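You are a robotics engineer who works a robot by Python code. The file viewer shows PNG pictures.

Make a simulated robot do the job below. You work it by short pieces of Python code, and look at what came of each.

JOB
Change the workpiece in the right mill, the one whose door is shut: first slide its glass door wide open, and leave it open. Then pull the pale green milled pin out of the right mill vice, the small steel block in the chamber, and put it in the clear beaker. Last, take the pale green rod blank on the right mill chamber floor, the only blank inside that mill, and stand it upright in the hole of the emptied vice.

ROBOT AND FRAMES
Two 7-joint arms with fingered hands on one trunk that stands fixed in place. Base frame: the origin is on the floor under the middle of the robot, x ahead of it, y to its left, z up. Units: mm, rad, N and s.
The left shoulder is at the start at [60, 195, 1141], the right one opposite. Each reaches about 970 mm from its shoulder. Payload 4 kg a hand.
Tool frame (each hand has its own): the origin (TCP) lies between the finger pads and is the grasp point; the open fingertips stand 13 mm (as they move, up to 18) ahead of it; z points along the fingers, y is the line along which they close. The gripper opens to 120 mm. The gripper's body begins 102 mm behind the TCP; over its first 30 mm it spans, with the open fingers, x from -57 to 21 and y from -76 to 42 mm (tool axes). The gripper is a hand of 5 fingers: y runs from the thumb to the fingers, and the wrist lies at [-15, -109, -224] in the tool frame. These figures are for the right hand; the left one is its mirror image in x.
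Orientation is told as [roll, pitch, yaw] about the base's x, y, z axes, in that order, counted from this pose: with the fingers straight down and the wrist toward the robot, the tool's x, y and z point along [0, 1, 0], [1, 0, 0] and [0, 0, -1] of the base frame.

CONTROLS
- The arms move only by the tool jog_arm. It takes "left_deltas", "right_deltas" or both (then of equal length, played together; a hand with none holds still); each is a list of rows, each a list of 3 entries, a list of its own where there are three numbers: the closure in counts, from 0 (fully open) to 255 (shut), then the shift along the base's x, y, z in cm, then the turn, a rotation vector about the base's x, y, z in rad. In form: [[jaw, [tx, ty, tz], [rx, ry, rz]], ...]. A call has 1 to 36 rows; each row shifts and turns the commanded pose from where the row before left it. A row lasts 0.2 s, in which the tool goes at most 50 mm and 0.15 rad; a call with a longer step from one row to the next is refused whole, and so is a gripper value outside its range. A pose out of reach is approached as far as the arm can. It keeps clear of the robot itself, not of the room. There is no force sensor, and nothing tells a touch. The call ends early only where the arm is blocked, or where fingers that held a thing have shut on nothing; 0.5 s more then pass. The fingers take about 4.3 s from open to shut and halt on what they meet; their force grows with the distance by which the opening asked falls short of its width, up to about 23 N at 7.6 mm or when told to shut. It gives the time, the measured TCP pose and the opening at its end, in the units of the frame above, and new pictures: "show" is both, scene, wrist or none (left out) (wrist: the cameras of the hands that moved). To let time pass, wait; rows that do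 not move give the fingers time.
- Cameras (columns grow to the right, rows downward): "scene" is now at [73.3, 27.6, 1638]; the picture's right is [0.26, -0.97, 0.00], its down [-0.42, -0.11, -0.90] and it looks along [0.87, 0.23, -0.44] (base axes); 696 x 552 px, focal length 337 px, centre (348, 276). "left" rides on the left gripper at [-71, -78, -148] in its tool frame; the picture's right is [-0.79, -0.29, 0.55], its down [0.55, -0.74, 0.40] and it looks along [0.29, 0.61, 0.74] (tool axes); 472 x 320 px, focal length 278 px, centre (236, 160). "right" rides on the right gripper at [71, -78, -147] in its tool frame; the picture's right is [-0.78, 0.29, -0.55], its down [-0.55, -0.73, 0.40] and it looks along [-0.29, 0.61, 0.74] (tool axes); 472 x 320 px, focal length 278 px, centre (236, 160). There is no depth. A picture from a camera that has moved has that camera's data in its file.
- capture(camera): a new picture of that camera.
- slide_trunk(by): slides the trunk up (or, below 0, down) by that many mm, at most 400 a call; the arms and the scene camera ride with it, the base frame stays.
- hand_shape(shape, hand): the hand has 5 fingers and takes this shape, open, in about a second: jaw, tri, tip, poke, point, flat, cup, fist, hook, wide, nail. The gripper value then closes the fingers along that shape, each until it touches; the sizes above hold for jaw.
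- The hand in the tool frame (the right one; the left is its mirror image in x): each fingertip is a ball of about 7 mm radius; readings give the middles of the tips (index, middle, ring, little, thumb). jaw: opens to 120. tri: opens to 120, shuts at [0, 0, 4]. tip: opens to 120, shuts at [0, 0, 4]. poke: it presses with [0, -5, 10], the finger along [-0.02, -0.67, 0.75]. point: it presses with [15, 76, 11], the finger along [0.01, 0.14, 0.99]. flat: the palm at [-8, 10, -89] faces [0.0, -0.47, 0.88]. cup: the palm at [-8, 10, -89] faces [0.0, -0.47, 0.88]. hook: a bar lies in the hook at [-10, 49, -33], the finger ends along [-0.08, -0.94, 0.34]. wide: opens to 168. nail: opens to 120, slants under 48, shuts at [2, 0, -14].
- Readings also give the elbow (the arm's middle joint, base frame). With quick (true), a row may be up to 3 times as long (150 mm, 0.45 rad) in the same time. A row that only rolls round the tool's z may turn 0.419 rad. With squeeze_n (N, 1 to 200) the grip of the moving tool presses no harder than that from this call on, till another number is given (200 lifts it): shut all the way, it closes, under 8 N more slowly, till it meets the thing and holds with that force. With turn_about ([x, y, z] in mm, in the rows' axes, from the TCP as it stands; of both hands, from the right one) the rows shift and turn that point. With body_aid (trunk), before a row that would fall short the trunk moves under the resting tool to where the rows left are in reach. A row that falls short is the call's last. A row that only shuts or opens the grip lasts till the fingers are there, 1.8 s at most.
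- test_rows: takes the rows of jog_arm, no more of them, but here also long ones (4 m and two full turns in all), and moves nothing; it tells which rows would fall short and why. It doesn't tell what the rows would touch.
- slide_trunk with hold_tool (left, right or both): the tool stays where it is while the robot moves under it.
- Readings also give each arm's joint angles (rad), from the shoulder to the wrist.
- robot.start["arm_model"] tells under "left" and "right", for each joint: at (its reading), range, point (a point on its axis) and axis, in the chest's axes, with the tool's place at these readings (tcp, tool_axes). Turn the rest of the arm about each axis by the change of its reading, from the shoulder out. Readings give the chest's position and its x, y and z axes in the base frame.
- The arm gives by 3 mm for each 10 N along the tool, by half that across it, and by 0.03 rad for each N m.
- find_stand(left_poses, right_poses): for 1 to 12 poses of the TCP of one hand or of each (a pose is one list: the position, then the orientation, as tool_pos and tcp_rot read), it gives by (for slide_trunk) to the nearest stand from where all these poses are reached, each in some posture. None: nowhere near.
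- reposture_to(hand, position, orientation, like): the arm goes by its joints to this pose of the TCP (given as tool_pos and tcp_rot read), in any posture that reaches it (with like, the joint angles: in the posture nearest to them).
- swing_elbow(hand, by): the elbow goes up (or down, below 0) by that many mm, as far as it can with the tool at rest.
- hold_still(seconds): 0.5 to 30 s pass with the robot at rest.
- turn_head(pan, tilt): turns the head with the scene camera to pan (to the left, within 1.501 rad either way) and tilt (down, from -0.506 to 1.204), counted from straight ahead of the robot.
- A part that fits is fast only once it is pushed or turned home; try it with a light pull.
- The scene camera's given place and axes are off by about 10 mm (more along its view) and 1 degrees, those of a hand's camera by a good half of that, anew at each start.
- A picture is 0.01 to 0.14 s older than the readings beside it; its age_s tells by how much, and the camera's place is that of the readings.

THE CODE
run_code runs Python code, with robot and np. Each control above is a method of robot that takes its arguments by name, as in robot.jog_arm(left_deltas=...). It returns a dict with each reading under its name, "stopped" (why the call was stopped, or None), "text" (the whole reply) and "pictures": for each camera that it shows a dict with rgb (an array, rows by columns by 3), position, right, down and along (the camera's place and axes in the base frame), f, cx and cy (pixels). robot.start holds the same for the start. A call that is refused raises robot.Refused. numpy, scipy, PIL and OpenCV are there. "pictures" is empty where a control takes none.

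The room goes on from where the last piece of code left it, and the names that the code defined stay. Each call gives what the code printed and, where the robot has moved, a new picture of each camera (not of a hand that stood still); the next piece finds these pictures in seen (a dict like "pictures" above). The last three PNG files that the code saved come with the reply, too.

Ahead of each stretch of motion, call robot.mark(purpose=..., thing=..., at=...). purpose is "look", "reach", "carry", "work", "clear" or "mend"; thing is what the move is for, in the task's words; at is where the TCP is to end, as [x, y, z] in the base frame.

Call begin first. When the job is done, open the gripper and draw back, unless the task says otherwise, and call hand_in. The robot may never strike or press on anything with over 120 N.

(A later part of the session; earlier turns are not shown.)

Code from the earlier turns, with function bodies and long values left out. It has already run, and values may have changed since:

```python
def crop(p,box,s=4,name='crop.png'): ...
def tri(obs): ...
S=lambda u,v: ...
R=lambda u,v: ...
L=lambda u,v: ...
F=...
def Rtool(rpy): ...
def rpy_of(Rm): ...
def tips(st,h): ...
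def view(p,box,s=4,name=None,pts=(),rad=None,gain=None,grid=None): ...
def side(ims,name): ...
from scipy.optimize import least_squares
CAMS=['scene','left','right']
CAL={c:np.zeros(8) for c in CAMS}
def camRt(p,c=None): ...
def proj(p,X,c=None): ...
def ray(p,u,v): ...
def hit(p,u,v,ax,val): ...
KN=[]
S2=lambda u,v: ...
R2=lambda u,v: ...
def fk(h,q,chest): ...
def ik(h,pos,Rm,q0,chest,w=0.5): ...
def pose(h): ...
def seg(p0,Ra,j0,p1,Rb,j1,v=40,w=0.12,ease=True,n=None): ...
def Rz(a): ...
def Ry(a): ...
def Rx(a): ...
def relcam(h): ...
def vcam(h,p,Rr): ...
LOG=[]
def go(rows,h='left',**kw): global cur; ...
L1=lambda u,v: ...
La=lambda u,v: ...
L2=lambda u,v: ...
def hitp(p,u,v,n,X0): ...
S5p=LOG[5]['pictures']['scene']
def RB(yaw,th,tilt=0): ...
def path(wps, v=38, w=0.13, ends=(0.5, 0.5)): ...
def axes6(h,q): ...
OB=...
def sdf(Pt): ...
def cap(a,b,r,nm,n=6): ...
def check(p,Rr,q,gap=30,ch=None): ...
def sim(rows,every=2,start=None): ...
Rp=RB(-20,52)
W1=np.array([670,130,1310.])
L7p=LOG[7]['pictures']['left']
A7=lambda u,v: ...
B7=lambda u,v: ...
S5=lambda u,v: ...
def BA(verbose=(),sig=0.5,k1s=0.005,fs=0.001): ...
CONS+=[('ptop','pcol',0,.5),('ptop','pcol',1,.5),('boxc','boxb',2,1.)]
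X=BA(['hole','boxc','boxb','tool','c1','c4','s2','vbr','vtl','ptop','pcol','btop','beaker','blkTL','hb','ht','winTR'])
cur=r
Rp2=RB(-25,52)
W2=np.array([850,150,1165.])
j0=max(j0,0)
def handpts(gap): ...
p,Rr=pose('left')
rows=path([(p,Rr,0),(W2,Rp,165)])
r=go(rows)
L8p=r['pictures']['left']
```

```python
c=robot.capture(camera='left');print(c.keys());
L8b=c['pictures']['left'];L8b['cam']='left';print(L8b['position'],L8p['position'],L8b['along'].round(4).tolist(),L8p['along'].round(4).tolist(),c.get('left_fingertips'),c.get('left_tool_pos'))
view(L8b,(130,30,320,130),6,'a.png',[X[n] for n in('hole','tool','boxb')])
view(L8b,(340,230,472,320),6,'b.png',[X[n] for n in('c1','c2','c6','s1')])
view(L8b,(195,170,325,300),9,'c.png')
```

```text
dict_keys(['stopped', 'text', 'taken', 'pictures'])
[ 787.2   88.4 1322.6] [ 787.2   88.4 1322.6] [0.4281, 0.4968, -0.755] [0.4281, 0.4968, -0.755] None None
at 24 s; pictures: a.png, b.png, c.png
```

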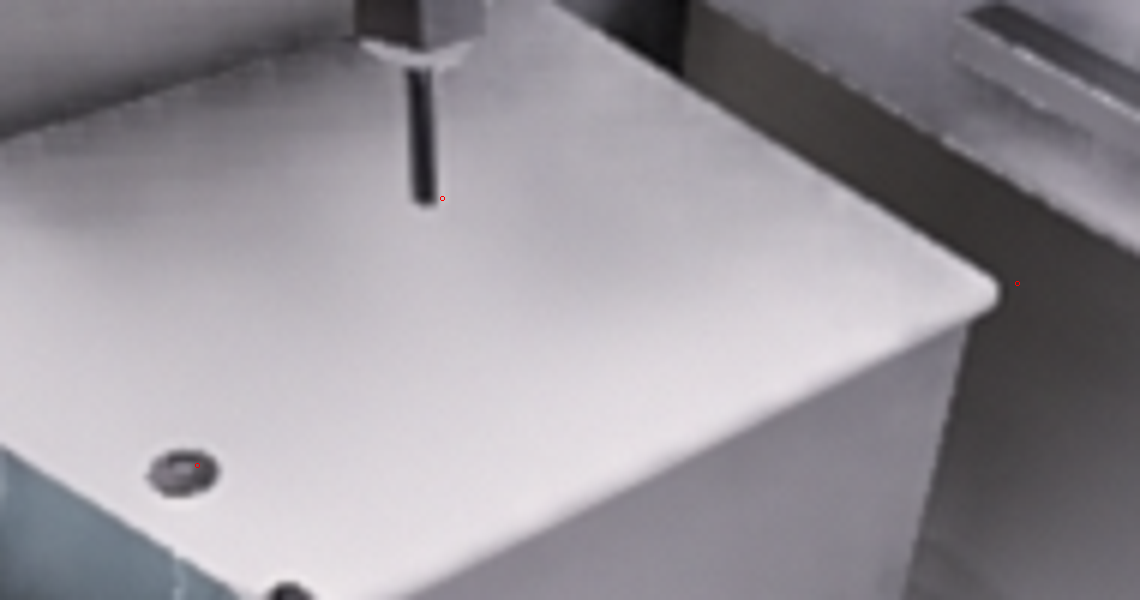

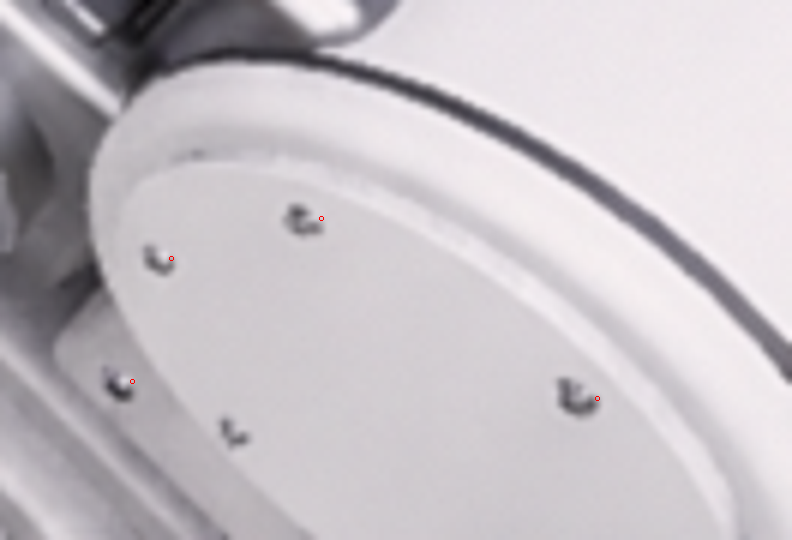

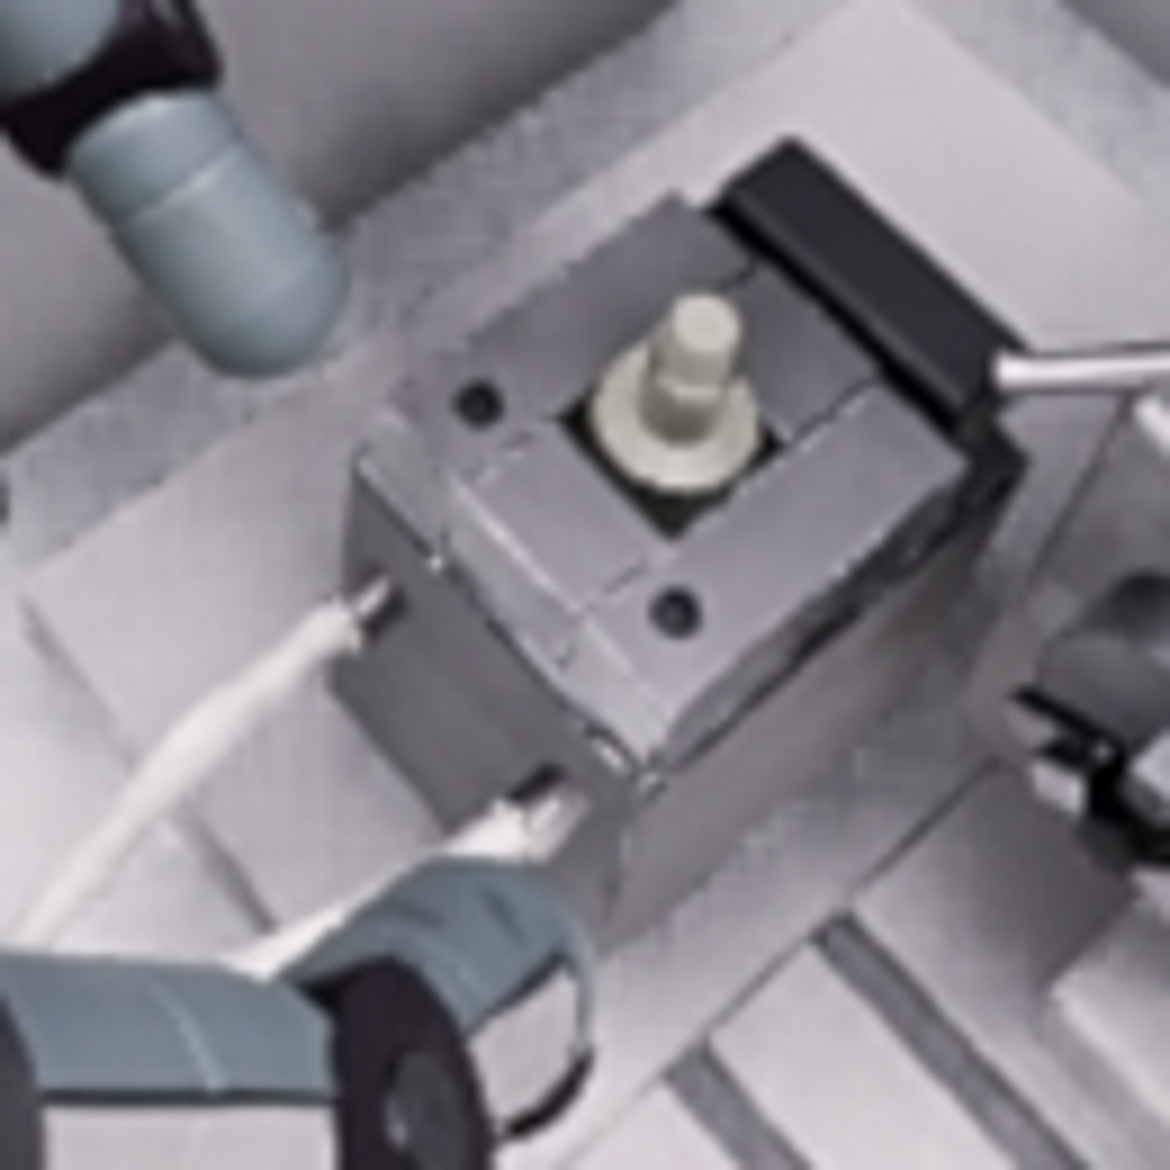

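```python
A8=lambda u,v:(L8b,130+u/6,30+v/6);B8=lambda u,v:(L8b,340+u/6,230+v/6);C8=lambda u,v:(L8b,195+u/9,170+v/9)
F['hole'].append(A8(184,473));F['tool'].append(A8(425,203));F['boxb'].append(A8(1003,288))
F['c1'].append(B8(303,219));F['c2'].append(B8(160,259));F['c3'].append(B8(235,431));F['c6'].append(B8(577,397));F['s1'].append(B8(119,383))
F['s2'].append((L8b,170+597/6,130+1071/6))
F['vtl'].append(C8(790,135));F['ptop'].append(C8(705,321));F['pcol'].append(C8(676,418))
F['vs1']=[A7(458,257),C8(480,404)];F['vs2']=[A7(559,346),C8(676,613)]
F['hFL']=[A7(494,266),C8(555,417)];F['hFR']=[A7(552,315),C8(672,541)]
F['vTR']=[A7(683,283),C8(968,460)];F['vTL']=[A7(531,166),C8(675,191)]
t8=tips(LOG[8],'left');KN+= [(*C8(265,292),t8[0],1.2),(*C8(484,962),t8[4],1.5)]
CONS+=[('vs1','vs2',2,.3),('vs1','hFL',2,.5),('vs1','hFR',2,.5),('vs1','vTR',2,.5),('vs1','vTL',2,.5)]
X=BA(['hole','boxc','tool','c1','s2','vtl','ptop','pcol','vs1','vs2','hFL','hFR','vTR','vTL','btop','beaker'])
print([(proj(p,Y)-[u,v]).round(1).tolist() for p,u,v,Y,s in KN if p['cam']=='left'])
zv=X['hFL'][2]
print('hBR',hit(*C8(786,443),2,zv),'rod',tri([A7(705,240),C8(1000,370)]))
d=np.linalg.norm(X['pcol']-camRt(L8b)[1]);print('collar',166/9*d/277.8*0.975,'stem',70/9*(d-17)/277.8*.975)
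```

```text
scene [ 1.1  3.1 -9.9] [-0.48, 0.15, 1.19] [0.0004, -0.0001]
left [ 5.3 -6.1  2.1] [-0.38, 0.15, -0.22] [0.0008, 0.0002]
right [  0.6   2.  -17.6] [-0.87, -0.12, -0.06] [-0.0017, -0.0001]
cost 45.021902110676166
hole [ 872.7  294.6 1151.5] [[0.8, 0.2], [-0.0, 0.2], [-0.0, 0.2], [-0.0, 0.5], [-1.1, -0.4], [0.1, 0.1], [0.6, -0.5]]
boxc [ 846.9  252.5 1149.8] [[0.2, -0.2], [0.0, 0.2], [0.5, 0.5], [-0.3, 0.5], [-0.8, -0.7], [0.5, -0.3]]
tool [ 912.7  283.6 1191.7] [[-1.1, -0.6], [0.6, 0.1], [0.6, -0.3]]
c1 [ 939.7   72.3 1125.8] [[-1.4, -1.0], [0.5, 0.1], [0.8, 0.0]]
s2 [883.6 114.6 995.5] [[-0.8, -0.9], [0.3, 0.2], [0.4, -0.0]]
vtl [ 956.   192.  1077.1] [[-1.1, -1.0], [0.4, 0.0], [0.6, 0.1]]
ptop [ 917.9  170.9 1098.7] [[-0.9, -0.5], [0.3, -0.2], [0.5, -0.1]]
pcol [ 917.9  170.8 1078.6] [[-1.1, -0.7], [0.5, 0.3], [0.5, -0.3]]
vs1 [ 902.2  186.  1075.3] [[-1.0, -0.7], [0.5, -0.1]]
vs2 [ 903.6  154.2 1075.3] [[-0.9, -0.7], [0.5, -0.1]]
hFL [ 908.   179.6 1075.3] [[-1.1, -1.1], [0.6, 0.1]]
hFR [ 908.9  160.8 1075.3] [[-0.9, -0.6], [0.4, -0.2]]
vTR [ 943.   148.4 1075.3] [[-1.2, -0.7], [0.6, -0.1]]
vTL [ 939.7  194.8 1075.3] [[-0.9, -1.1], [0.5, 0.1]]
btop [ 821.3  121.3 1019.8] [[-0.9, -0.9], [0.5, 0.1]]
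beaker [ 823.8   37.4 1073. ] [[0.3, -0.1], [-0.2, 0.5], [-0.2, 0.5], [0.5, 0.4], [0.5, 0.0]]
[[1.8, 0.6], [3.5, -0.6], [1.7, 0.6], [-0.5, -0.9], [-1.9, 0.3], [0.2, 0.2], [-0.9, -0.8], [-0.8, 0.6], [0.8, -0.4], [-1.6, 1.0], [-0.7, -3.9], [-0.6, 2.5]]
hBR [ 926.9  162.3 1075.3] rod (array([ 936.5,  146.8, 1101.8]), [array([-0.3, -0.6]), array([0.4, 1.1])])
collar 18.591139735918564 stem 7.375574363067947
at 24 s; pictures: none, as the robot has not moved
```

```python
PP=np.array([0,-1.5,4.5])
T=np.array([917.9,170.8,1090.])-Rp@PP
p,Rr=pose('left')
rows=path([(p,Rr,165),(T-22*Rp[:,2],Rp,190,25),(T,Rp,200,10)])
sim(rows,3)
robot.mark(purpose='reach',thing="pale green milled pin in the right mill vice",at=T.round().tolist())
r=go(rows);print(T,r['left_fingertips'])
L9p=r['pictures']['left']
view(L9p,(185,190,315,320),9,'a.png',[X[n] for n in('ptop','pcol','vs1','vs2','vtl','hFL','hFR','vTR','vTL')]+list(tips(r,'left')[[0,4]]))
```

```text
0 [ 858.   156.6 1154.5] [0.28, 1.05, 1.03, 1.27, -2.02, 1.34, 2.35] 0.0 el [ 373.  302. 1269.] [(34, 'spindle', 'fing'), (39, 'door', 'ring'), (45, 'box', 'ring')]
3 [ 902.4  177.8 1111.7] [0.23, 1.17, 0.96, 1.04, -2.05, 1.23, 2.27] 0.0 el [ 392.  277. 1234.] [(6, 'box', 'ring'), (19, 'spindle', 'fing'), (25, 'vice', 'fing')]
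6 [ 915.8  173.2 1093.5] [0.19, 1.23, 0.94, 0.94, -2.06, 1.2, 2.25] 0.0 el [ 400.  260. 1220.] [(7, 'vice', 'fing'), (10, 'box', 'ring'), (27, 'blk', 'thumb')]
9 stopped None [918.8, 172.4, 1093.7] [-0.658, 0.002, 1.219] gap 27.1 q [0.173, 1.223, 0.916, 0.923, -2.037, 1.185, 2.244] elbow [397.7, 251.8, 1224.8] chest [2.0, 0.7, 1139.1]
[ 915.8  173.2 1093.5] [[0.5, 20.3, 4.0], [9.6, -6.8, -56.2], [23.7, -9.9, -65.9], [37.3, -10.7, -72.8], [-0.6, -19.8, 3.3]]
at 26 s; pictures: scene, left, a.png
```

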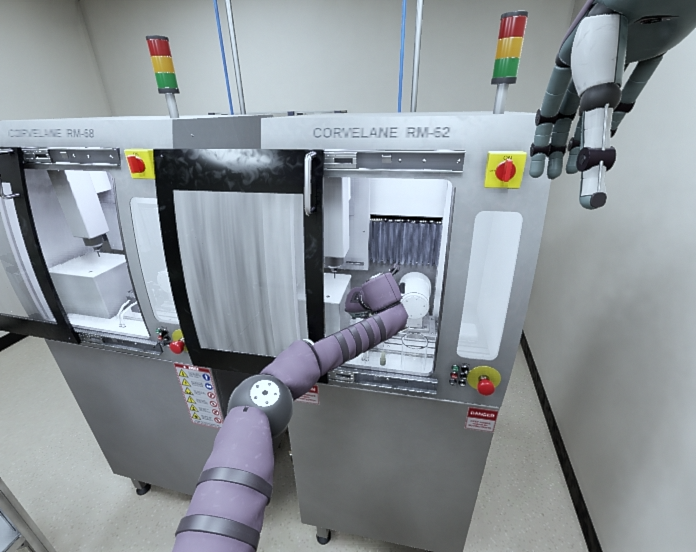

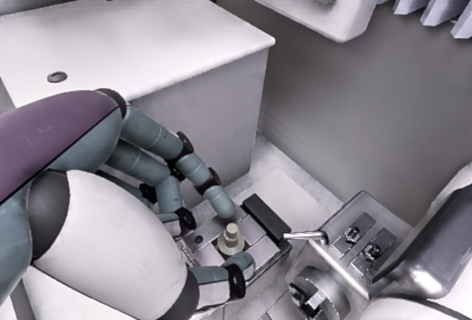

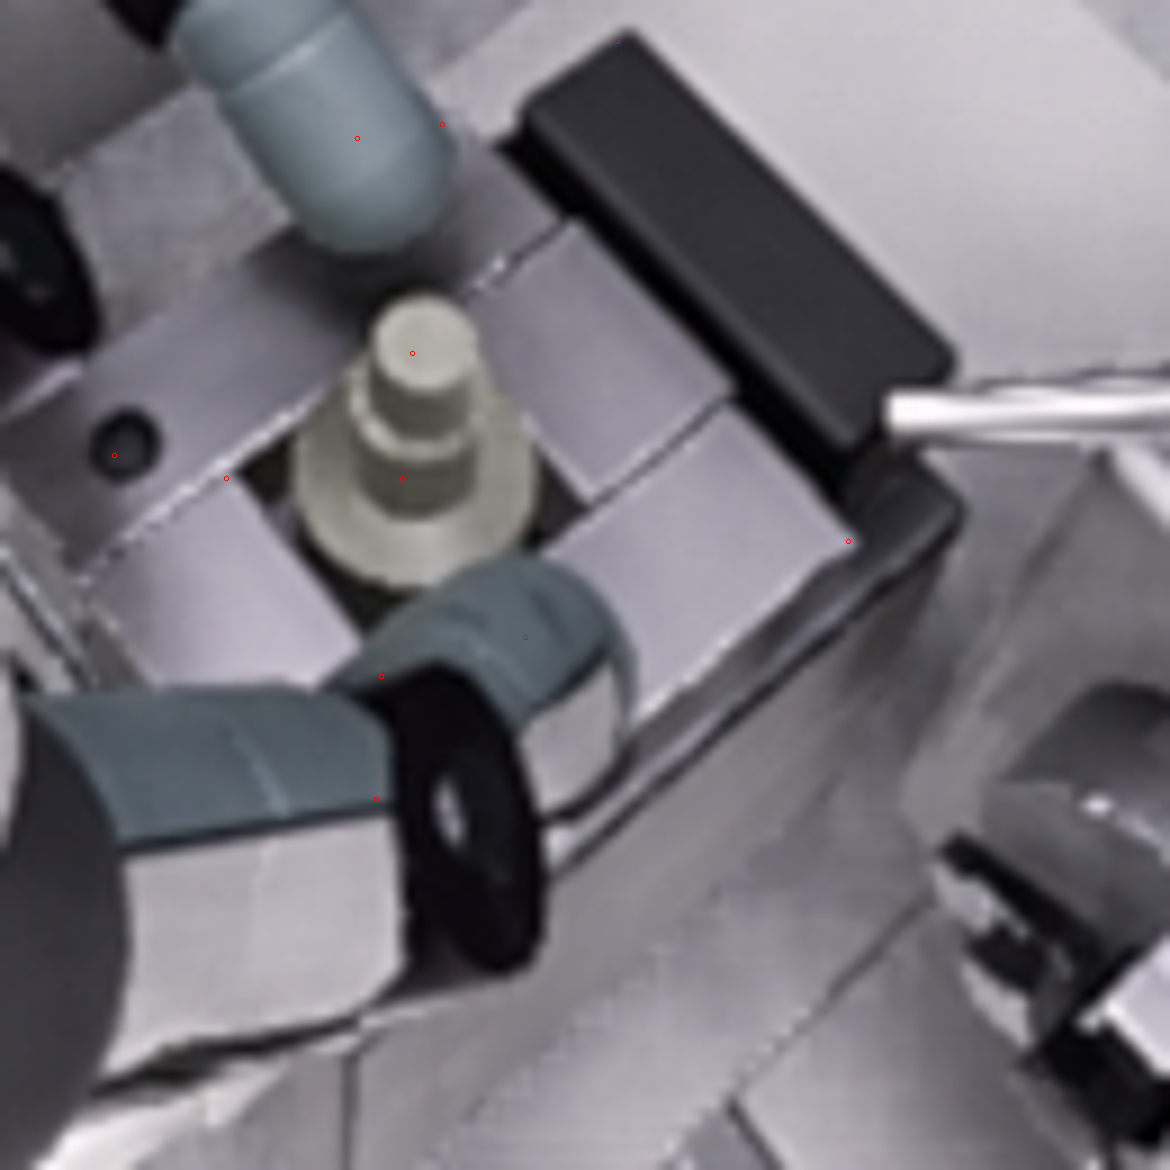

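```python
C9=lambda u,v:(L9p,185+u/9,190+v/9)
F['ptop'].append(C9(425,342));F['pcol'].append(C9(416,470));F['vs1'].append(C9(125,446));F['hFL'].append(C9(232,469));F['vTR'].append(C9(860,541));F['vtl'].append(C9(631,27))
F['hBR']=[C8(786,443),C9(595,505)]
t9=tips(LOG[9],'left');KN+=[(*C9(364,162),t9[0],1.2),(*C9(527,660),t9[4],1.5)]
CONS+=[('vs1','hBR',2,.5)]
view(L9p,(30,20,300,100),4,'a.png',[X[n] for n in('hole','boxb')])
X=BA(['ptop','pcol','vs1','vs2','hFL','hFR','hBR','vTR','btop','beaker'])
print([(proj(p,Y)-[u,v]).round(1).tolist() for p,u,v,Y,s in KN if p['cam']=='left'])
p,Rr=pose('left')
pin_here=hit(*C9(425,342),2,X['ptop'][2]);print(pin_here,hit(*C9(416,470),2,X['pcol'][2]))
fi=hit(*C9(364,162),2,t9[0][2]);th=hit(*C9(527,660),2,t9[4][2]);print(fi,th,t9[[0,4]],Rr.T@(fi-p),Rr.T@(th-p))
```

```text
scene [ 1.3  3.2 -9.8] [-0.46, 0.13, 1.17] [0.0004, -0.0]
left [ 5.1 -6.2  2.8] [-0.36, 0.17, -0.27] [0.0005, 0.0001]
right [  0.5   2.2 -17.6] [-0.81, -0.09, -0.08] [-0.0015, -0.0001]
cost 50.44668081526106
ptop [ 918.8  171.4 1098.5] [[-0.6, -0.6], [0.3, -0.3], [1.0, -0.5], [-0.5, 0.6]]
pcol [ 918.9  171.2 1078.2] [[-0.9, -0.8], [0.5, 0.3], [1.1, -0.6], [-0.6, 0.4]]
vs1 [ 903.   186.3 1075.5] [[-0.7, -0.9], [1.0, -0.5], [-0.5, 0.5]]
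vs2 [ 904.4  154.5 1075.5] [[-0.7, -0.8], [1.0, -0.4]]
hFL [ 908.6  180.  1075.5] [[-1.0, -1.2], [0.8, -0.3], [-0.3, 0.5]]
hFR [ 909.6  161.1 1075.5] [[-0.6, -0.7], [0.9, -0.5]]
hBR [ 928.8  162.2 1075.4] [[1.6, -0.5], [-0.8, 0.5]]
vTR [ 943.4  148.5 1075.5] [[-0.9, -0.6], [1.2, -0.1], [-0.5, 0.2]]
btop [ 822.3  121.6 1019.4] [[-0.7, -1.0], [0.4, 0.1]]
beaker [ 825.    37.6 1072.4] [[0.3, -0.1], [-0.2, 0.5], [-0.3, 0.5], [0.3, 0.4], [0.4, 0.0]]
[[1.9, 0.8], [3.6, -0.4], [1.6, 0.8], [-0.4, -0.7], [-1.9, 0.6], [0.1, 0.4], [-0.8, -0.5], [-0.8, 0.9], [0.8, -0.1], [-1.4, 1.8], [-0.6, -3.6], [-0.4, 3.3], [-0.6, -2.2], [0.0, -1.8]]
[ 919.3  171.5 1098.5] [ 919.3  171.2 1078.2]
[ 927.   189.1 1090.2] [ 913.6  152.1 1091.5] [[ 927.7  190.7 1090.2]
 [ 914.3  152.9 1091.5]] [ 0.6 18.5  3.9] [ -0.3 -20.8   3.1]
at 26 s; pictures: a.png
```

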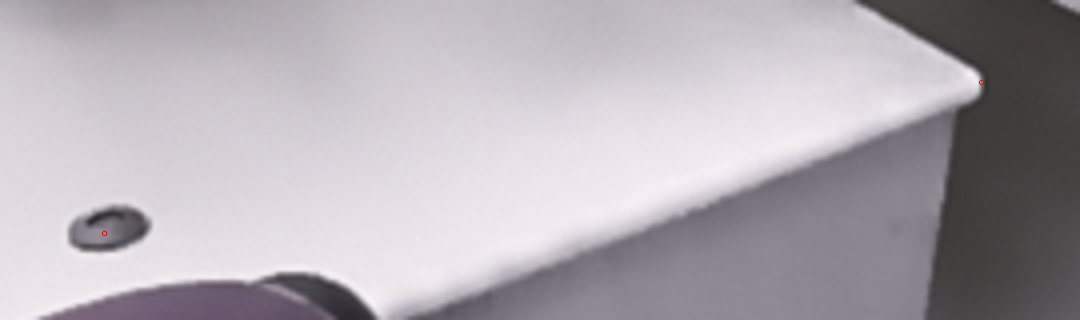

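```python
r=go([[208,[-0.11,0.08,-0.25],[0,0,0]],[216,[0,0,0],[0,0,0]],[255,[0,0,0],[0,0,0]]],squeeze_n=12);print(r['left_fingertips'])
Lp=r['pictures']['left']
view(Lp,(185,190,315,320),8,'a.png',[X[n] for n in('ptop','pcol','vs1','vs2','vtl','hFL','hFR','vTR','vTL')]+list(tips(r,'left')[[0,4]]))
print(tips(r,'left')[[0,4]])
```

```text
10 stopped None [917.8, 172.5, 1089.5] [-0.658, 0.002, 1.219] gap 5.3 q [0.182, 1.22, 0.915, 0.942, -2.04, 1.185, 2.255] elbow [396.5, 258.7, 1220.5] chest [2.0, 0.7, 1139.1]
[[-1.3, 8.6, 5.2], [8.6, -7.2, -64.7], [24.6, -8.6, -74.1], [36.5, -9.2, -80.5], [1.0, -8.5, 3.1]]
[[ 924.7  179.1 1086.2]
 [ 915.9  164.1 1086.5]]
at 29 s; pictures: scene, left, a.png
```

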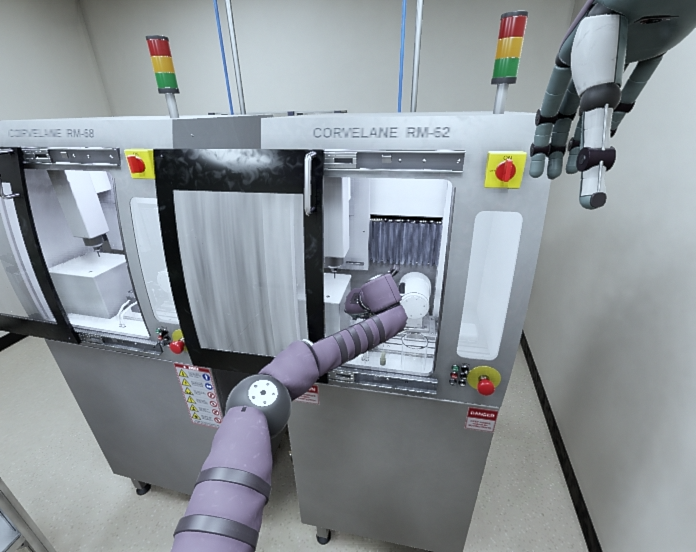

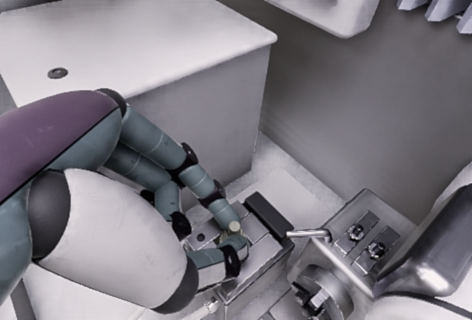

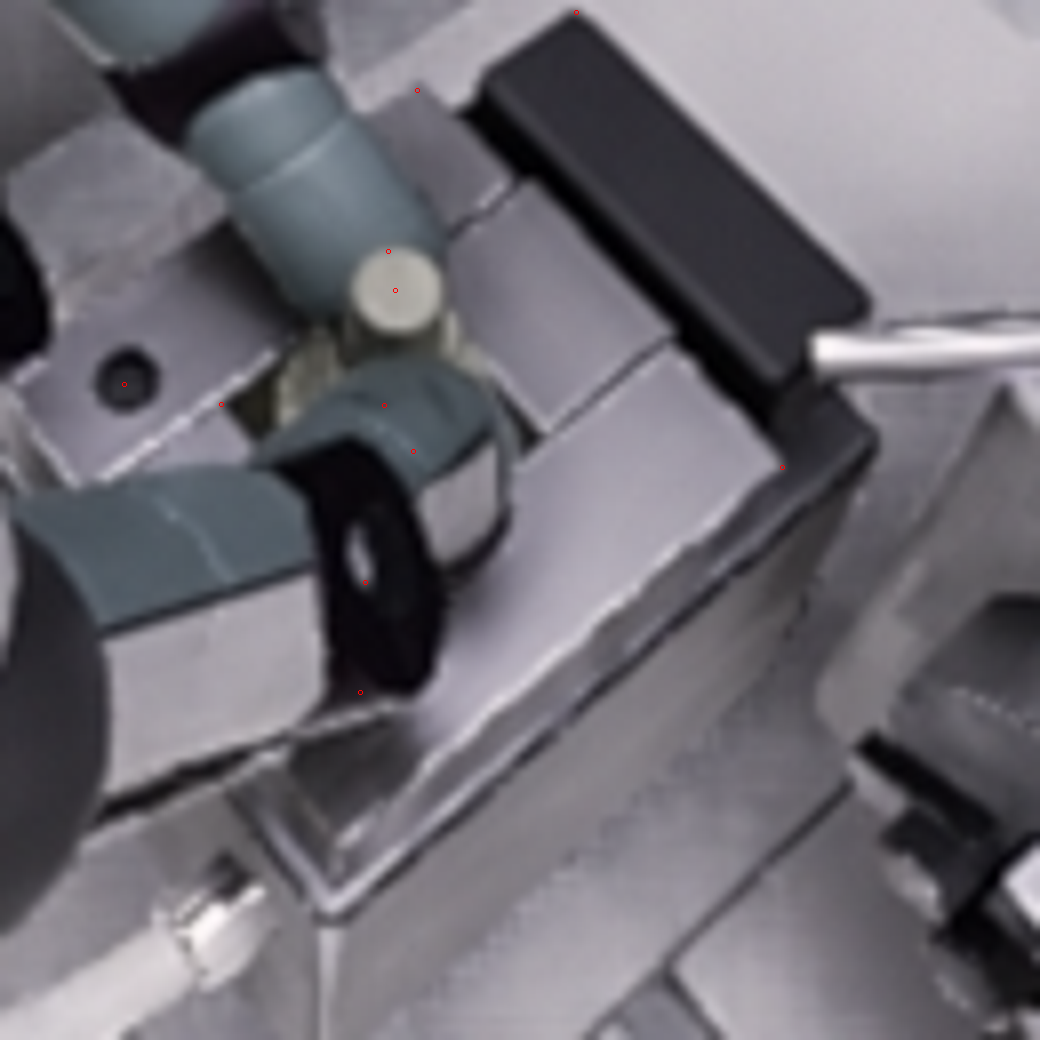

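```python
p,Rr=pose('left');pPin=p.copy();RPin=Rr.copy()
robot.mark(purpose='work',thing="pale green milled pin, out of the vice",at=(p+[0,0,45]).round().tolist())
r=go([[255,[0,0,d/10],[0,0,0]] for d in(2,3,4,5,6,7,8,6,4)]);print(r['left_fingertips'])
Lp=r['pictures']['left']
view(Lp,(175,190,305,320),8,'a.png',[X[n] for n in('vs1','vs2','vtl','hFL','hFR','hBR','vTR','vTL')])
view(r['pictures']['scene'],(330,250,450,380),7,'b.png')
```

```text
11 stopped None [917.3, 172.2, 1134.3] [-0.658, 0.002, 1.219] gap 5.7 q [0.133, 1.199, 0.951, 0.857, -2.005, 1.222, 2.162] elbow [397.7, 242.1, 1235.5] chest [3.4, -0.5, 1140.3]
[[-1.3, 8.6, 5.2], [7.7, -4.9, -70.0], [22.7, -6.1, -77.0], [38.3, -7.0, -83.4], [1.0, -8.5, 3.1]]
at 31 s; pictures: scene, left, a.png, b.png
```

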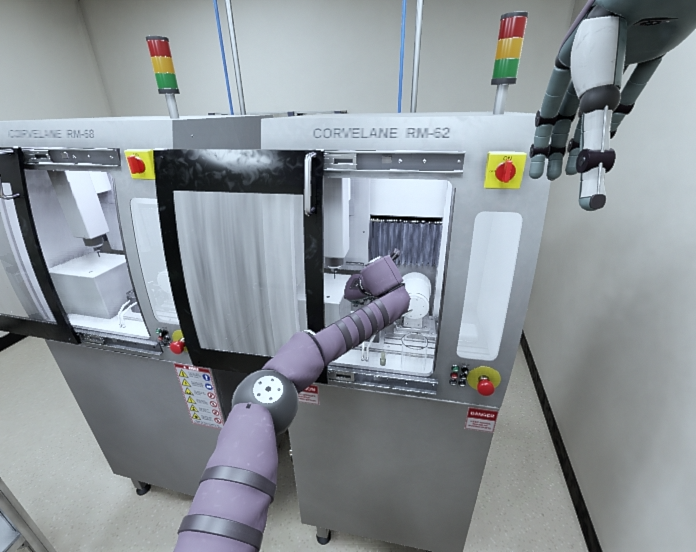

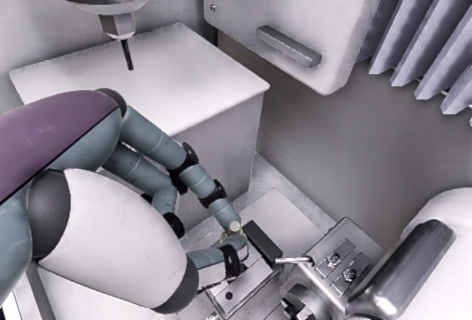

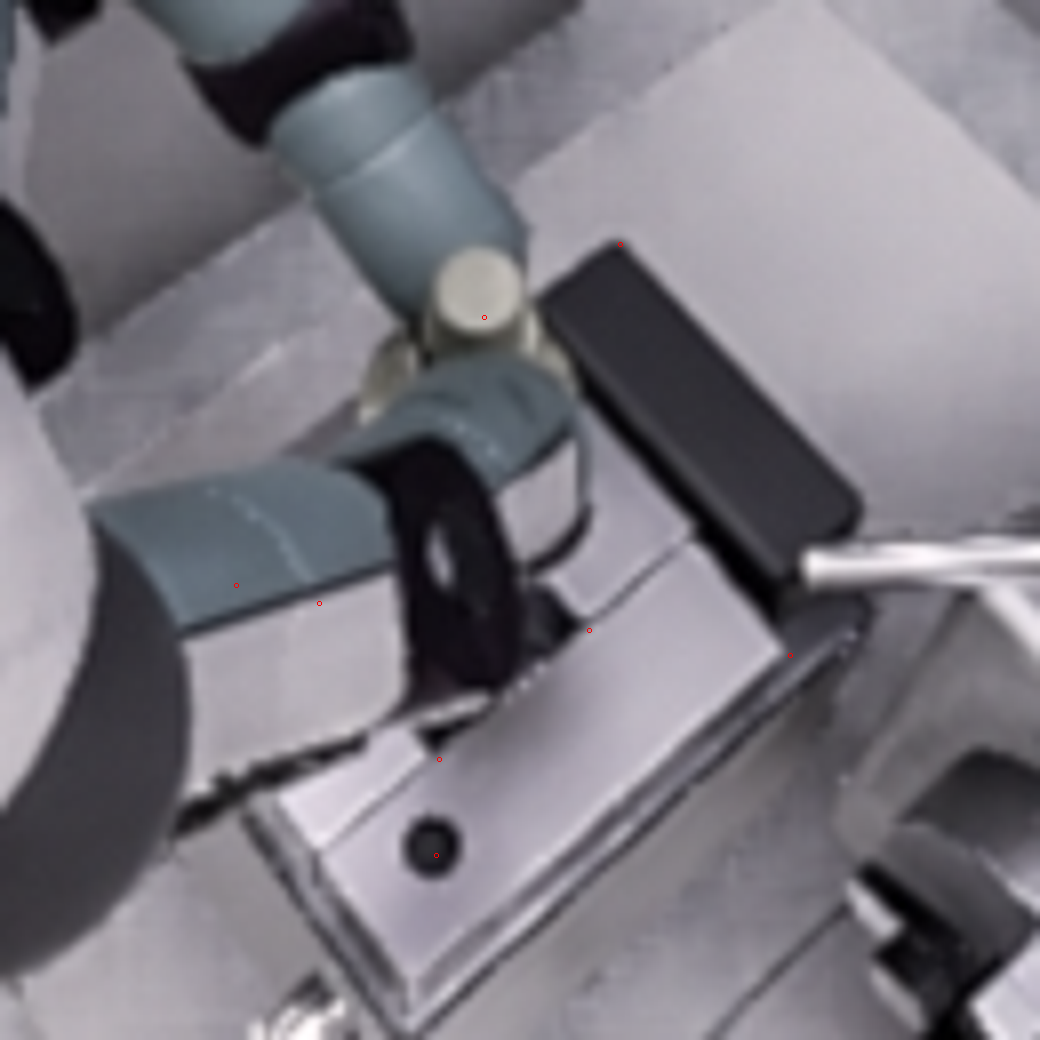

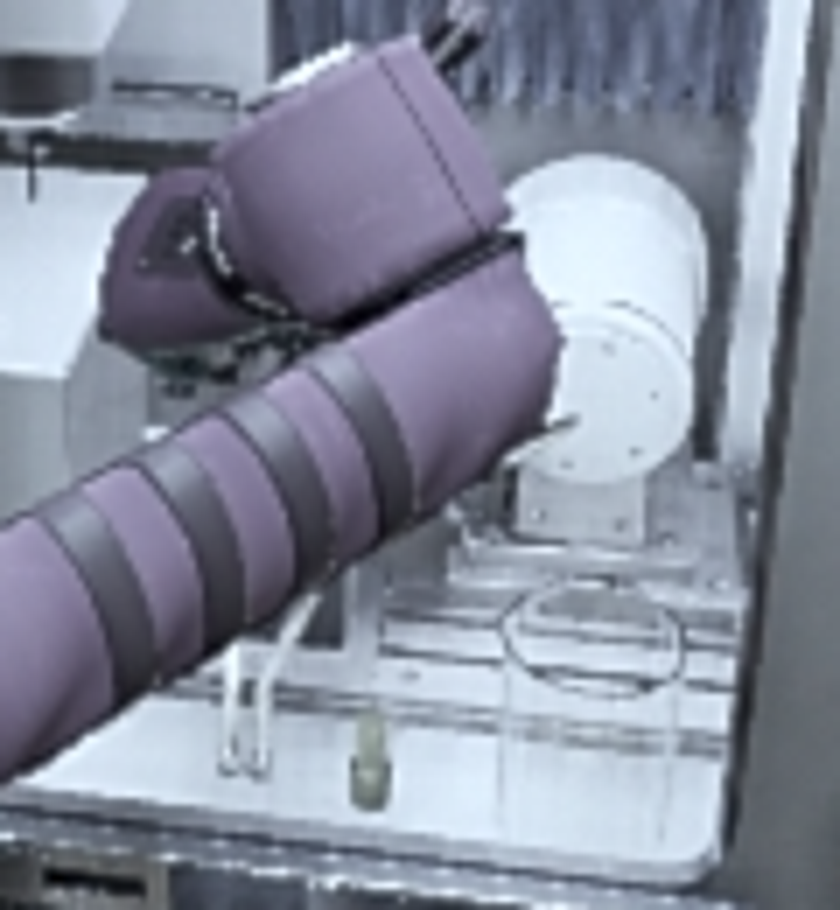

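```python
rim7=[(600,838),(580,905),(578,960),(597,1035),(645,1115),(680,811),(740,813),(800,836),(870,895),(918,970),(934,1040),(922,1110)]
rimS=[(652,645),(680,597),(760,581),(830,603),(862,655),(835,701),(765,715),(690,694)]
def rr(x):
    o=[np.linalg.norm(hit(*A7(u,v),2,x[2])[:2]-x[:2])-x[3] for u,v in rim7[1:]]
    return o+[np.linalg.norm(hit(*S5(u,v),2,x[2])[:2]-x[:2])-x[3] for u,v in rimS]
s=least_squares(rr,[825,38,1072,36]);print(s.x,np.round(s.fun,1))
BK=s.x[:3];BKR=s.x[3]
q0=np.array(cur['left_joint angles'])
for yaw,th_,ti in[(-60,60,0),(-70,65,0),(-80,70,0),(-90,70,0),(-90,75,0),(-100,80,0),(-80,65,10),(-80,70,10)]:
    Rb=RB(yaw,th_,ti)
    for z in(1075,1062):
        T=np.r_[BK[:2]+[0,-3],z]-Rb@PP
        q,e,res,pts=check(T,Rb,q0,22);print(yaw,th_,ti,z,q.round(2).tolist(),round(e,1),pts[5].round(),res[:4])
```

```text
[ 825.7   36.8 1073.4   34.9] [-2.  -2.1 -1.6 -0.3 -2.2 -1.8 -1.2 -0.5  0.4  0.5  0.   2.6  2.1  2.4
  1.1 -2.3 -0.   2.   3.2]
-60 60 0 1075 [0.35, 1.12, 1.07, 1.41, -1.93, 0.99, 1.84] 0.0 [ 670.   90. 1265.] [(-4, 'jamb', 'cam'), (7, 'beaker', 'fing'), (57, 'hose', 'ring'), (59, 'sill', 'thumb')]
-60 60 0 1062 [0.35, 1.13, 1.06, 1.42, -1.95, 0.98, 1.86] 0.0 [ 670.   90. 1252.] [(-4, 'jamb', 'cam'), (-3, 'beaker', 'thumb'), (47, 'hose', 'ring'), (50, 'sill', 'thumb')]
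-70 65 0 1075 [0.32, 1.15, 1.12, 1.31, -1.81, 0.99, 1.52] 0.0 [ 688.  100. 1276.] [(-4, 'jamb', 'cam'), (7, 'beaker', 'fing'), (58, 'sill', 'thumb'), (61, 'vice', 'ring')]
-70 65 0 1062 [0.33, 1.16, 1.1, 1.33, -1.83, 0.97, 1.54] 0.0 [ 688.  100. 1263.] [(-4, 'jamb', 'cam'), (-2, 'beaker', 'fing'), (50, 'sill', 'thumb'), (53, 'hose', 'ring')]
-80 70 0 1075 [0.29, 1.19, 1.17, 1.2, -1.73, 1.02, 1.2] 0.0 [ 704.  106. 1284.] [(-5, 'jamb', 'cam'), (7, 'beaker', 'fing'), (58, 'sill', 'thumb'), (58, 'vice', 'ring')]
-80 70 0 1062 [0.3, 1.2, 1.16, 1.22, -1.74, 1.0, 1.22] 0.0 [ 704.  106. 1271.] [(-5, 'jamb', 'cam'), (-1, 'beaker', 'fing'), (50, 'sill', 'thumb'), (52, 'vice', 'ring')]
-90 70 0 1075 [0.29, 1.24, 1.27, 1.12, -1.65, 1.02, 0.92] 0.0 [ 719.  126. 1284.] [(6, 'beaker', 'fing'), (9, 'jamb', 'cam'), (55, 'vice', 'ring'), (56, 'cyl', 'fing')]
-90 70 0 1062 [0.31, 1.25, 1.26, 1.14, -1.66, 1.0, 0.93] 0.0 [ 719.  126. 1271.] [(-2, 'beaker', 'fing'), (9, 'jamb', 'cam'), (49, 'sill', 'thumb'), (49, 'vice', 'ring')]
-90 75 0 1075 [0.24, 1.23, 1.23, 1.09, -1.67, 1.06, 0.91] 0.0 [ 719.  107. 1292.] [(-6, 'jamb', 'cam'), (6, 'beaker', 'fing'), (56, 'cyl', 'fing'), (58, 'sill', 'thumb')]
-90 75 0 1062 [0.26, 1.24, 1.21, 1.11, -1.68, 1.04, 0.92] 0.0 [ 719.  107. 1279.] [(-6, 'jamb', 'cam'), (-1, 'beaker', 'fing'), (49, 'sill', 'thumb'), (54, 'vice', 'ring')]
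-100 80 0 1075 [0.2, 1.26, 1.27, 0.98, -1.63, 1.1, 0.63] 0.0 [ 730.  106. 1297.] [(-6, 'jamb', 'cam'), (6, 'beaker', 'fing'), (52, 'cyl', 'ring'), (58, 'sill', 'thumb')]
-100 80 0 1062 [0.21, 1.27, 1.26, 1.01, -1.63, 1.08, 0.65] 0.0 [ 730.  106. 1284.] [(-6, 'jamb', 'cam'), (-1, 'beaker', 'fing'), (50, 'sill', 'thumb'), (52, 'cyl', 'ring')]
-80 65 10 1075 [0.22, 1.3, 1.34, 0.93, -1.57, 1.15, 0.93] 0.0 [ 741.  137. 1289.] [(3, 'beaker', 'fing'), (20, 'jamb', 'cam'), (46, 'vice', 'ring'), (51, 'cyl', 'fing')]
-80 65 10 1062 [0.24, 1.31, 1.33, 0.95, -1.58, 1.13, 0.95] 0.0 [ 741.  137. 1276.] [(-8, 'beaker', 'fing'), (20, 'jamb', 'cam'), (42, 'vice', 'ring'), (51, 'cyl', 'fing')]
-80 70 10 1075 [0.15, 1.29, 1.3, 0.85, -1.59, 1.2, 0.9] 0.0 [ 744.  118. 1299.] [(3, 'beaker', 'fing'), (4, 'jamb', 'cam'), (50, 'cyl', 'fing'), (50, 'vice', 'ring')]
-80 70 10 1062 [0.17, 1.3, 1.29, 0.88, -1.6, 1.18, 0.92] 0.0 [ 744.  118. 1286.] [(-8, 'beaker', 'fing'), (4, 'jamb', 'cam'), (45, 'vice', 'ring'), (50, 'cyl', 'fing')]
at 31 s; pictures: none, as the robot has not moved
```

```python
BK=np.array([825,37,1073.]);BKR=35
for yaw,th_,ti in[(-70,52,0),(-75,55,0),(-80,58,0),(-85,60,0),(-90,62,0),(-90,62,-5),(-95,64,-5)]:
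    Rb=RB(yaw,th_,ti)
    for off in([-3,-8,-3],[-4,-10,-8]):
        T=BK+off-Rb@PP
        q,e,res,pts=check(T,Rb,q0,20);print(yaw,th_,ti,off,q.round(2).tolist(),round(e,1),pts[5].round(),res[:4])
Rb=RB(-85,60,0);TB=BK+[-3,-8,-4]-Rb@PP
p,Rr=pose('left')
rows=path([(p,Rr,255),([862,112,1145],RB(-48,54),255,28),(TB+[0,12,62],Rb,255,25)])
print(len(rows),robot.test_rows(left_deltas=rows+seg(TB+[0,12,62],Rb,255,TB,Rb,255))['text']);sim(rows,1)
print(proj(vcam('left',TB+[0,12,62],Rb),BK))
```

```text
-70 52 0 [-3, -8, -3] [0.47, 1.15, 1.14, 1.47, -1.91, 0.77, 1.73] 0.0 [ 669.  135. 1241.] [(2, 'beaker', 'thumb'), (29, 'jamb', 'cam'), (48, 'hose', 'ring'), (53, 'sill', 'thumb')]
-70 52 0 [-4, -10, -8] [0.47, 1.15, 1.13, 1.47, -1.93, 0.76, 1.74] 0.0 [ 668.  133. 1236.] [(-3, 'beaker', 'thumb'), (27, 'jamb', 'cam'), (47, 'hose', 'ring'), (48, 'sill', 'thumb')]
-75 55 0 [-3, -8, -3] [0.45, 1.17, 1.18, 1.4, -1.81, 0.8, 1.52] 0.0 [ 682.  140. 1248.] [(3, 'beaker', 'thumb'), (28, 'jamb', 'cam'), (52, 'hose', 'ring'), (52, 'sill', 'thumb')]
-75 55 0 [-4, -10, -8] [0.45, 1.18, 1.17, 1.41, -1.82, 0.79, 1.53] 0.0 [ 681.  138. 1243.] [(-2, 'beaker', 'thumb'), (26, 'jamb', 'cam'), (48, 'sill', 'thumb'), (50, 'hose', 'ring')]
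-80 58 0 [-3, -8, -3] [0.43, 1.21, 1.23, 1.33, -1.74, 0.85, 1.32] 0.0 [ 693.  142. 1256.] [(3, 'beaker', 'thumb'), (26, 'jamb', 'cam'), (52, 'sill', 'thumb'), (53, 'vice', 'ring')]
-80 58 0 [-4, -10, -8] [0.43, 1.21, 1.22, 1.34, -1.75, 0.84, 1.33] 0.0 [ 692.  140. 1251.] [(-2, 'beaker', 'thumb'), (24, 'jamb', 'cam'), (48, 'sill', 'thumb'), (54, 'vice', 'ring')]
-85 60 0 [-3, -8, -3] [0.41, 1.24, 1.29, 1.26, -1.68, 0.89, 1.13] 0.0 [ 704.  146. 1260.] [(4, 'beaker', 'thumb'), (27, 'jamb', 'cam'), (51, 'vice', 'ring'), (52, 'sill', 'thumb')]
-85 60 0 [-4, -10, -8] [0.41, 1.24, 1.28, 1.27, -1.68, 0.88, 1.15] 0.0 [ 703.  144. 1255.] [(-1, 'beaker', 'thumb'), (25, 'jamb', 'cam'), (48, 'sill', 'thumb'), (52, 'vice', 'ring')]
-90 62 0 [-3, -8, -3] [0.38, 1.27, 1.34, 1.19, -1.63, 0.94, 0.96] 0.0 [ 715.  149. 1264.] [(5, 'beaker', 'thumb'), (29, 'jamb', 'cam'), (51, 'vice', 'ring'), (52, 'door', 'wrist')]
-90 62 0 [-4, -10, -8] [0.38, 1.28, 1.33, 1.2, -1.64, 0.93, 0.97] 0.0 [ 714.  147. 1259.] [(0, 'beaker', 'thumb'), (27, 'jamb', 'cam'), (48, 'sill', 'thumb'), (52, 'vice', 'ring')]
-90 62 -5 [-3, -8, -3] [0.43, 1.21, 1.25, 1.32, -1.72, 0.82, 1.13] 0.0 [ 695.  145. 1255.] [(2, 'beaker', 'thumb'), (27, 'jamb', 'cam'), (51, 'sill', 'thumb'), (54, 'vice', 'ring')]
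-90 62 -5 [-4, -10, -8] [0.43, 1.22, 1.24, 1.33, -1.73, 0.81, 1.14] 0.0 [ 694.  143. 1250.] [(-3, 'beaker', 'thumb'), (25, 'jamb', 'cam'), (47, 'sill', 'thumb'), (54, 'vice', 'ring')]
-95 64 -5 [-3, -8, -3] [0.41, 1.25, 1.31, 1.26, -1.67, 0.87, 0.95] 0.0 [ 705.  149. 1259.] [(3, 'beaker', 'thumb'), (29, 'jamb', 'cam'), (51, 'sill', 'thumb'), (53, 'door', 'wrist')]
-95 64 -5 [-4, -10, -8] [0.41, 1.25, 1.3, 1.27, -1.67, 0.86, 0.96] 0.0 [ 704.  147. 1254.] [(-2, 'beaker', 'thumb'), (28, 'jamb', 'cam'), (47, 'sill', 'thumb'), (55, 'door', 'wrist')]
10 every row is in reach
left fingertips at the last pose, as now bent (base frame): [[832.0, 30.0, 1070.0], [814.0, 74.0, 1130.0], [812.0, 91.0, 1129.0], [809.0, 106.0, 1127.0], [814.0, 30.0, 1071.0]]
0 [ 908.7  163.9 1136.6] [0.18, 1.16, 0.97, 0.96, -2.0, 1.2, 2.16] 0.0 el [ 395.  262. 1243.] [(16, 'box', 'ring'), (28, 'spindle', 'palm'), (47, 'blk', 'thumb')]
1 [ 892.5  147.7 1140.6] [0.26, 1.11, 1.02, 1.11, -1.98, 1.15, 2.11] 0.0 el [ 384.  290. 1253.] [(27, 'box', 'ring'), (40, 'spindle', 'ring'), (51, 'cyl', 'thumb')]
2 [ 877.9  132.  1143.5] [0.31, 1.08, 1.06, 1.21, -1.96, 1.1, 2.04] 0.0 el [ 376.  309. 1259.] [(39, 'box', 'ring'), (51, 'spindle', 'ring'), (54, 'cyl', 'fing')]
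3 [ 865.6  117.  1144.9] [0.36, 1.06, 1.1, 1.27, -1.92, 1.04, 1.95] 0.0 el [ 370.  322. 1262.] [(51, 'box', 'ring'), (55, 'cyl', 'fing'), (61, 'spindle', 'ring')]
4 [ 855.5  102.6 1144.9] [0.38, 1.06, 1.13, 1.3, -1.87, 0.99, 1.82] 0.0 el [ 367.  329. 1262.] [(56, 'door', 'wrist'), (59, 'cyl', 'fing'), (63, 'box', 'ring')]
5 [ 846.2   88.6 1144.2] [0.39, 1.06, 1.16, 1.31, -1.81, 0.95, 1.68] 0.0 el [ 366.  332. 1260.] [(52, 'door', 'wrist'), (58, 'jamb', 'cam'), (61, 'beaker', 'thumb')]
6 [ 837.9   75.  1142.8] [0.4, 1.07, 1.2, 1.3, -1.74, 0.93, 1.52] 0.0 el [ 368.  332. 1256.] [(48, 'door', 'wrist'), (52, 'jamb', 'cam'), (58, 'beaker', 'thumb')]
7 [ 830.8   61.9 1140.5] [0.39, 1.1, 1.24, 1.27, -1.66, 0.93, 1.34] 0.0 el [ 371.  328. 1251.] [(45, 'door', 'wrist'), (47, 'jamb', 'cam'), (55, 'beaker', 'fing')]
8 [ 825.3   49.4 1137.1] [0.37, 1.13, 1.28, 1.21, -1.58, 0.94, 1.15] 0.0 el [ 377.  320. 1244.] [(42, 'jamb', 'cam'), (43, 'door', 'wrist'), (54, 'beaker', 'fing')]
9 [ 823.3   43.4 1134.9] [0.35, 1.15, 1.3, 1.17, -1.54, 0.96, 1.05] 0.0 el [ 381.  314. 1240.] [(39, 'jamb', 'cam'), (43, 'door', 'wrist'), (54, 'beaker', 'thumb')]
[246.7 260.9]
at 31 s; pictures: scene
```

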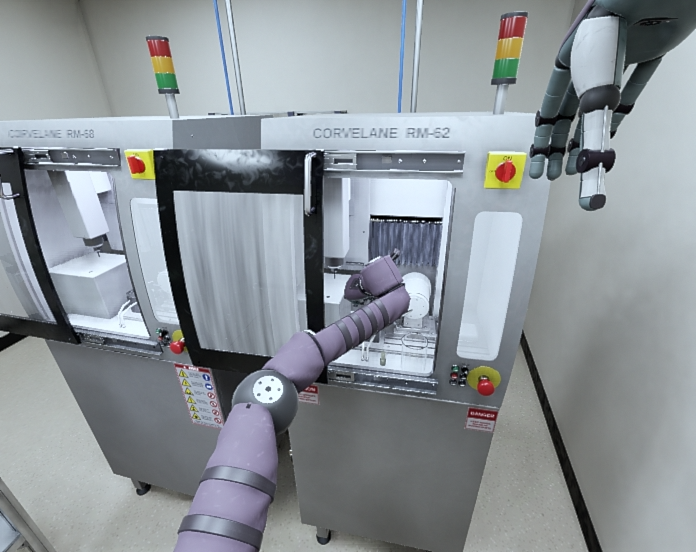

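```python
robot.mark(purpose='carry',thing="pale green milled pin, into the clear beaker",at=TB.round().tolist())
r=go(rows);print(r['left_fingertips'])
L12=r['pictures']['left']
circ=lambda c,rad,n=24:[np.array(c)+[rad*np.cos(a),rad*np.sin(a),0] for a in np.linspace(0,2*np.pi,n,endpoint=False)]
view(L12,(170,180,330,320),7,'a.png',circ(BK,BKR))
view(r['pictures']['scene'],(330,240,470,390),7,'b.png',circ(BK,BKR)+list(tips(r,'left')[[0,4]]))
```

```text
12 stopped None [824.6, 46.1, 1134.9] [-0.531, -0.002, 0.086] gap 5.8 q [0.353, 1.136, 1.279, 1.175, -1.52, 0.935, 1.045] elbow [377.4, 316.5, 1245.8] chest [3.3, -0.3, 1140.2]
[[-1.3, 8.6, 5.2], [7.7, -4.9, -70.0], [22.7, -6.1, -77.0], [38.3, -7.0, -83.4], [-0.7, -9.2, 2.8]]
at 34 s; pictures: scene, left, a.png, b.png
```

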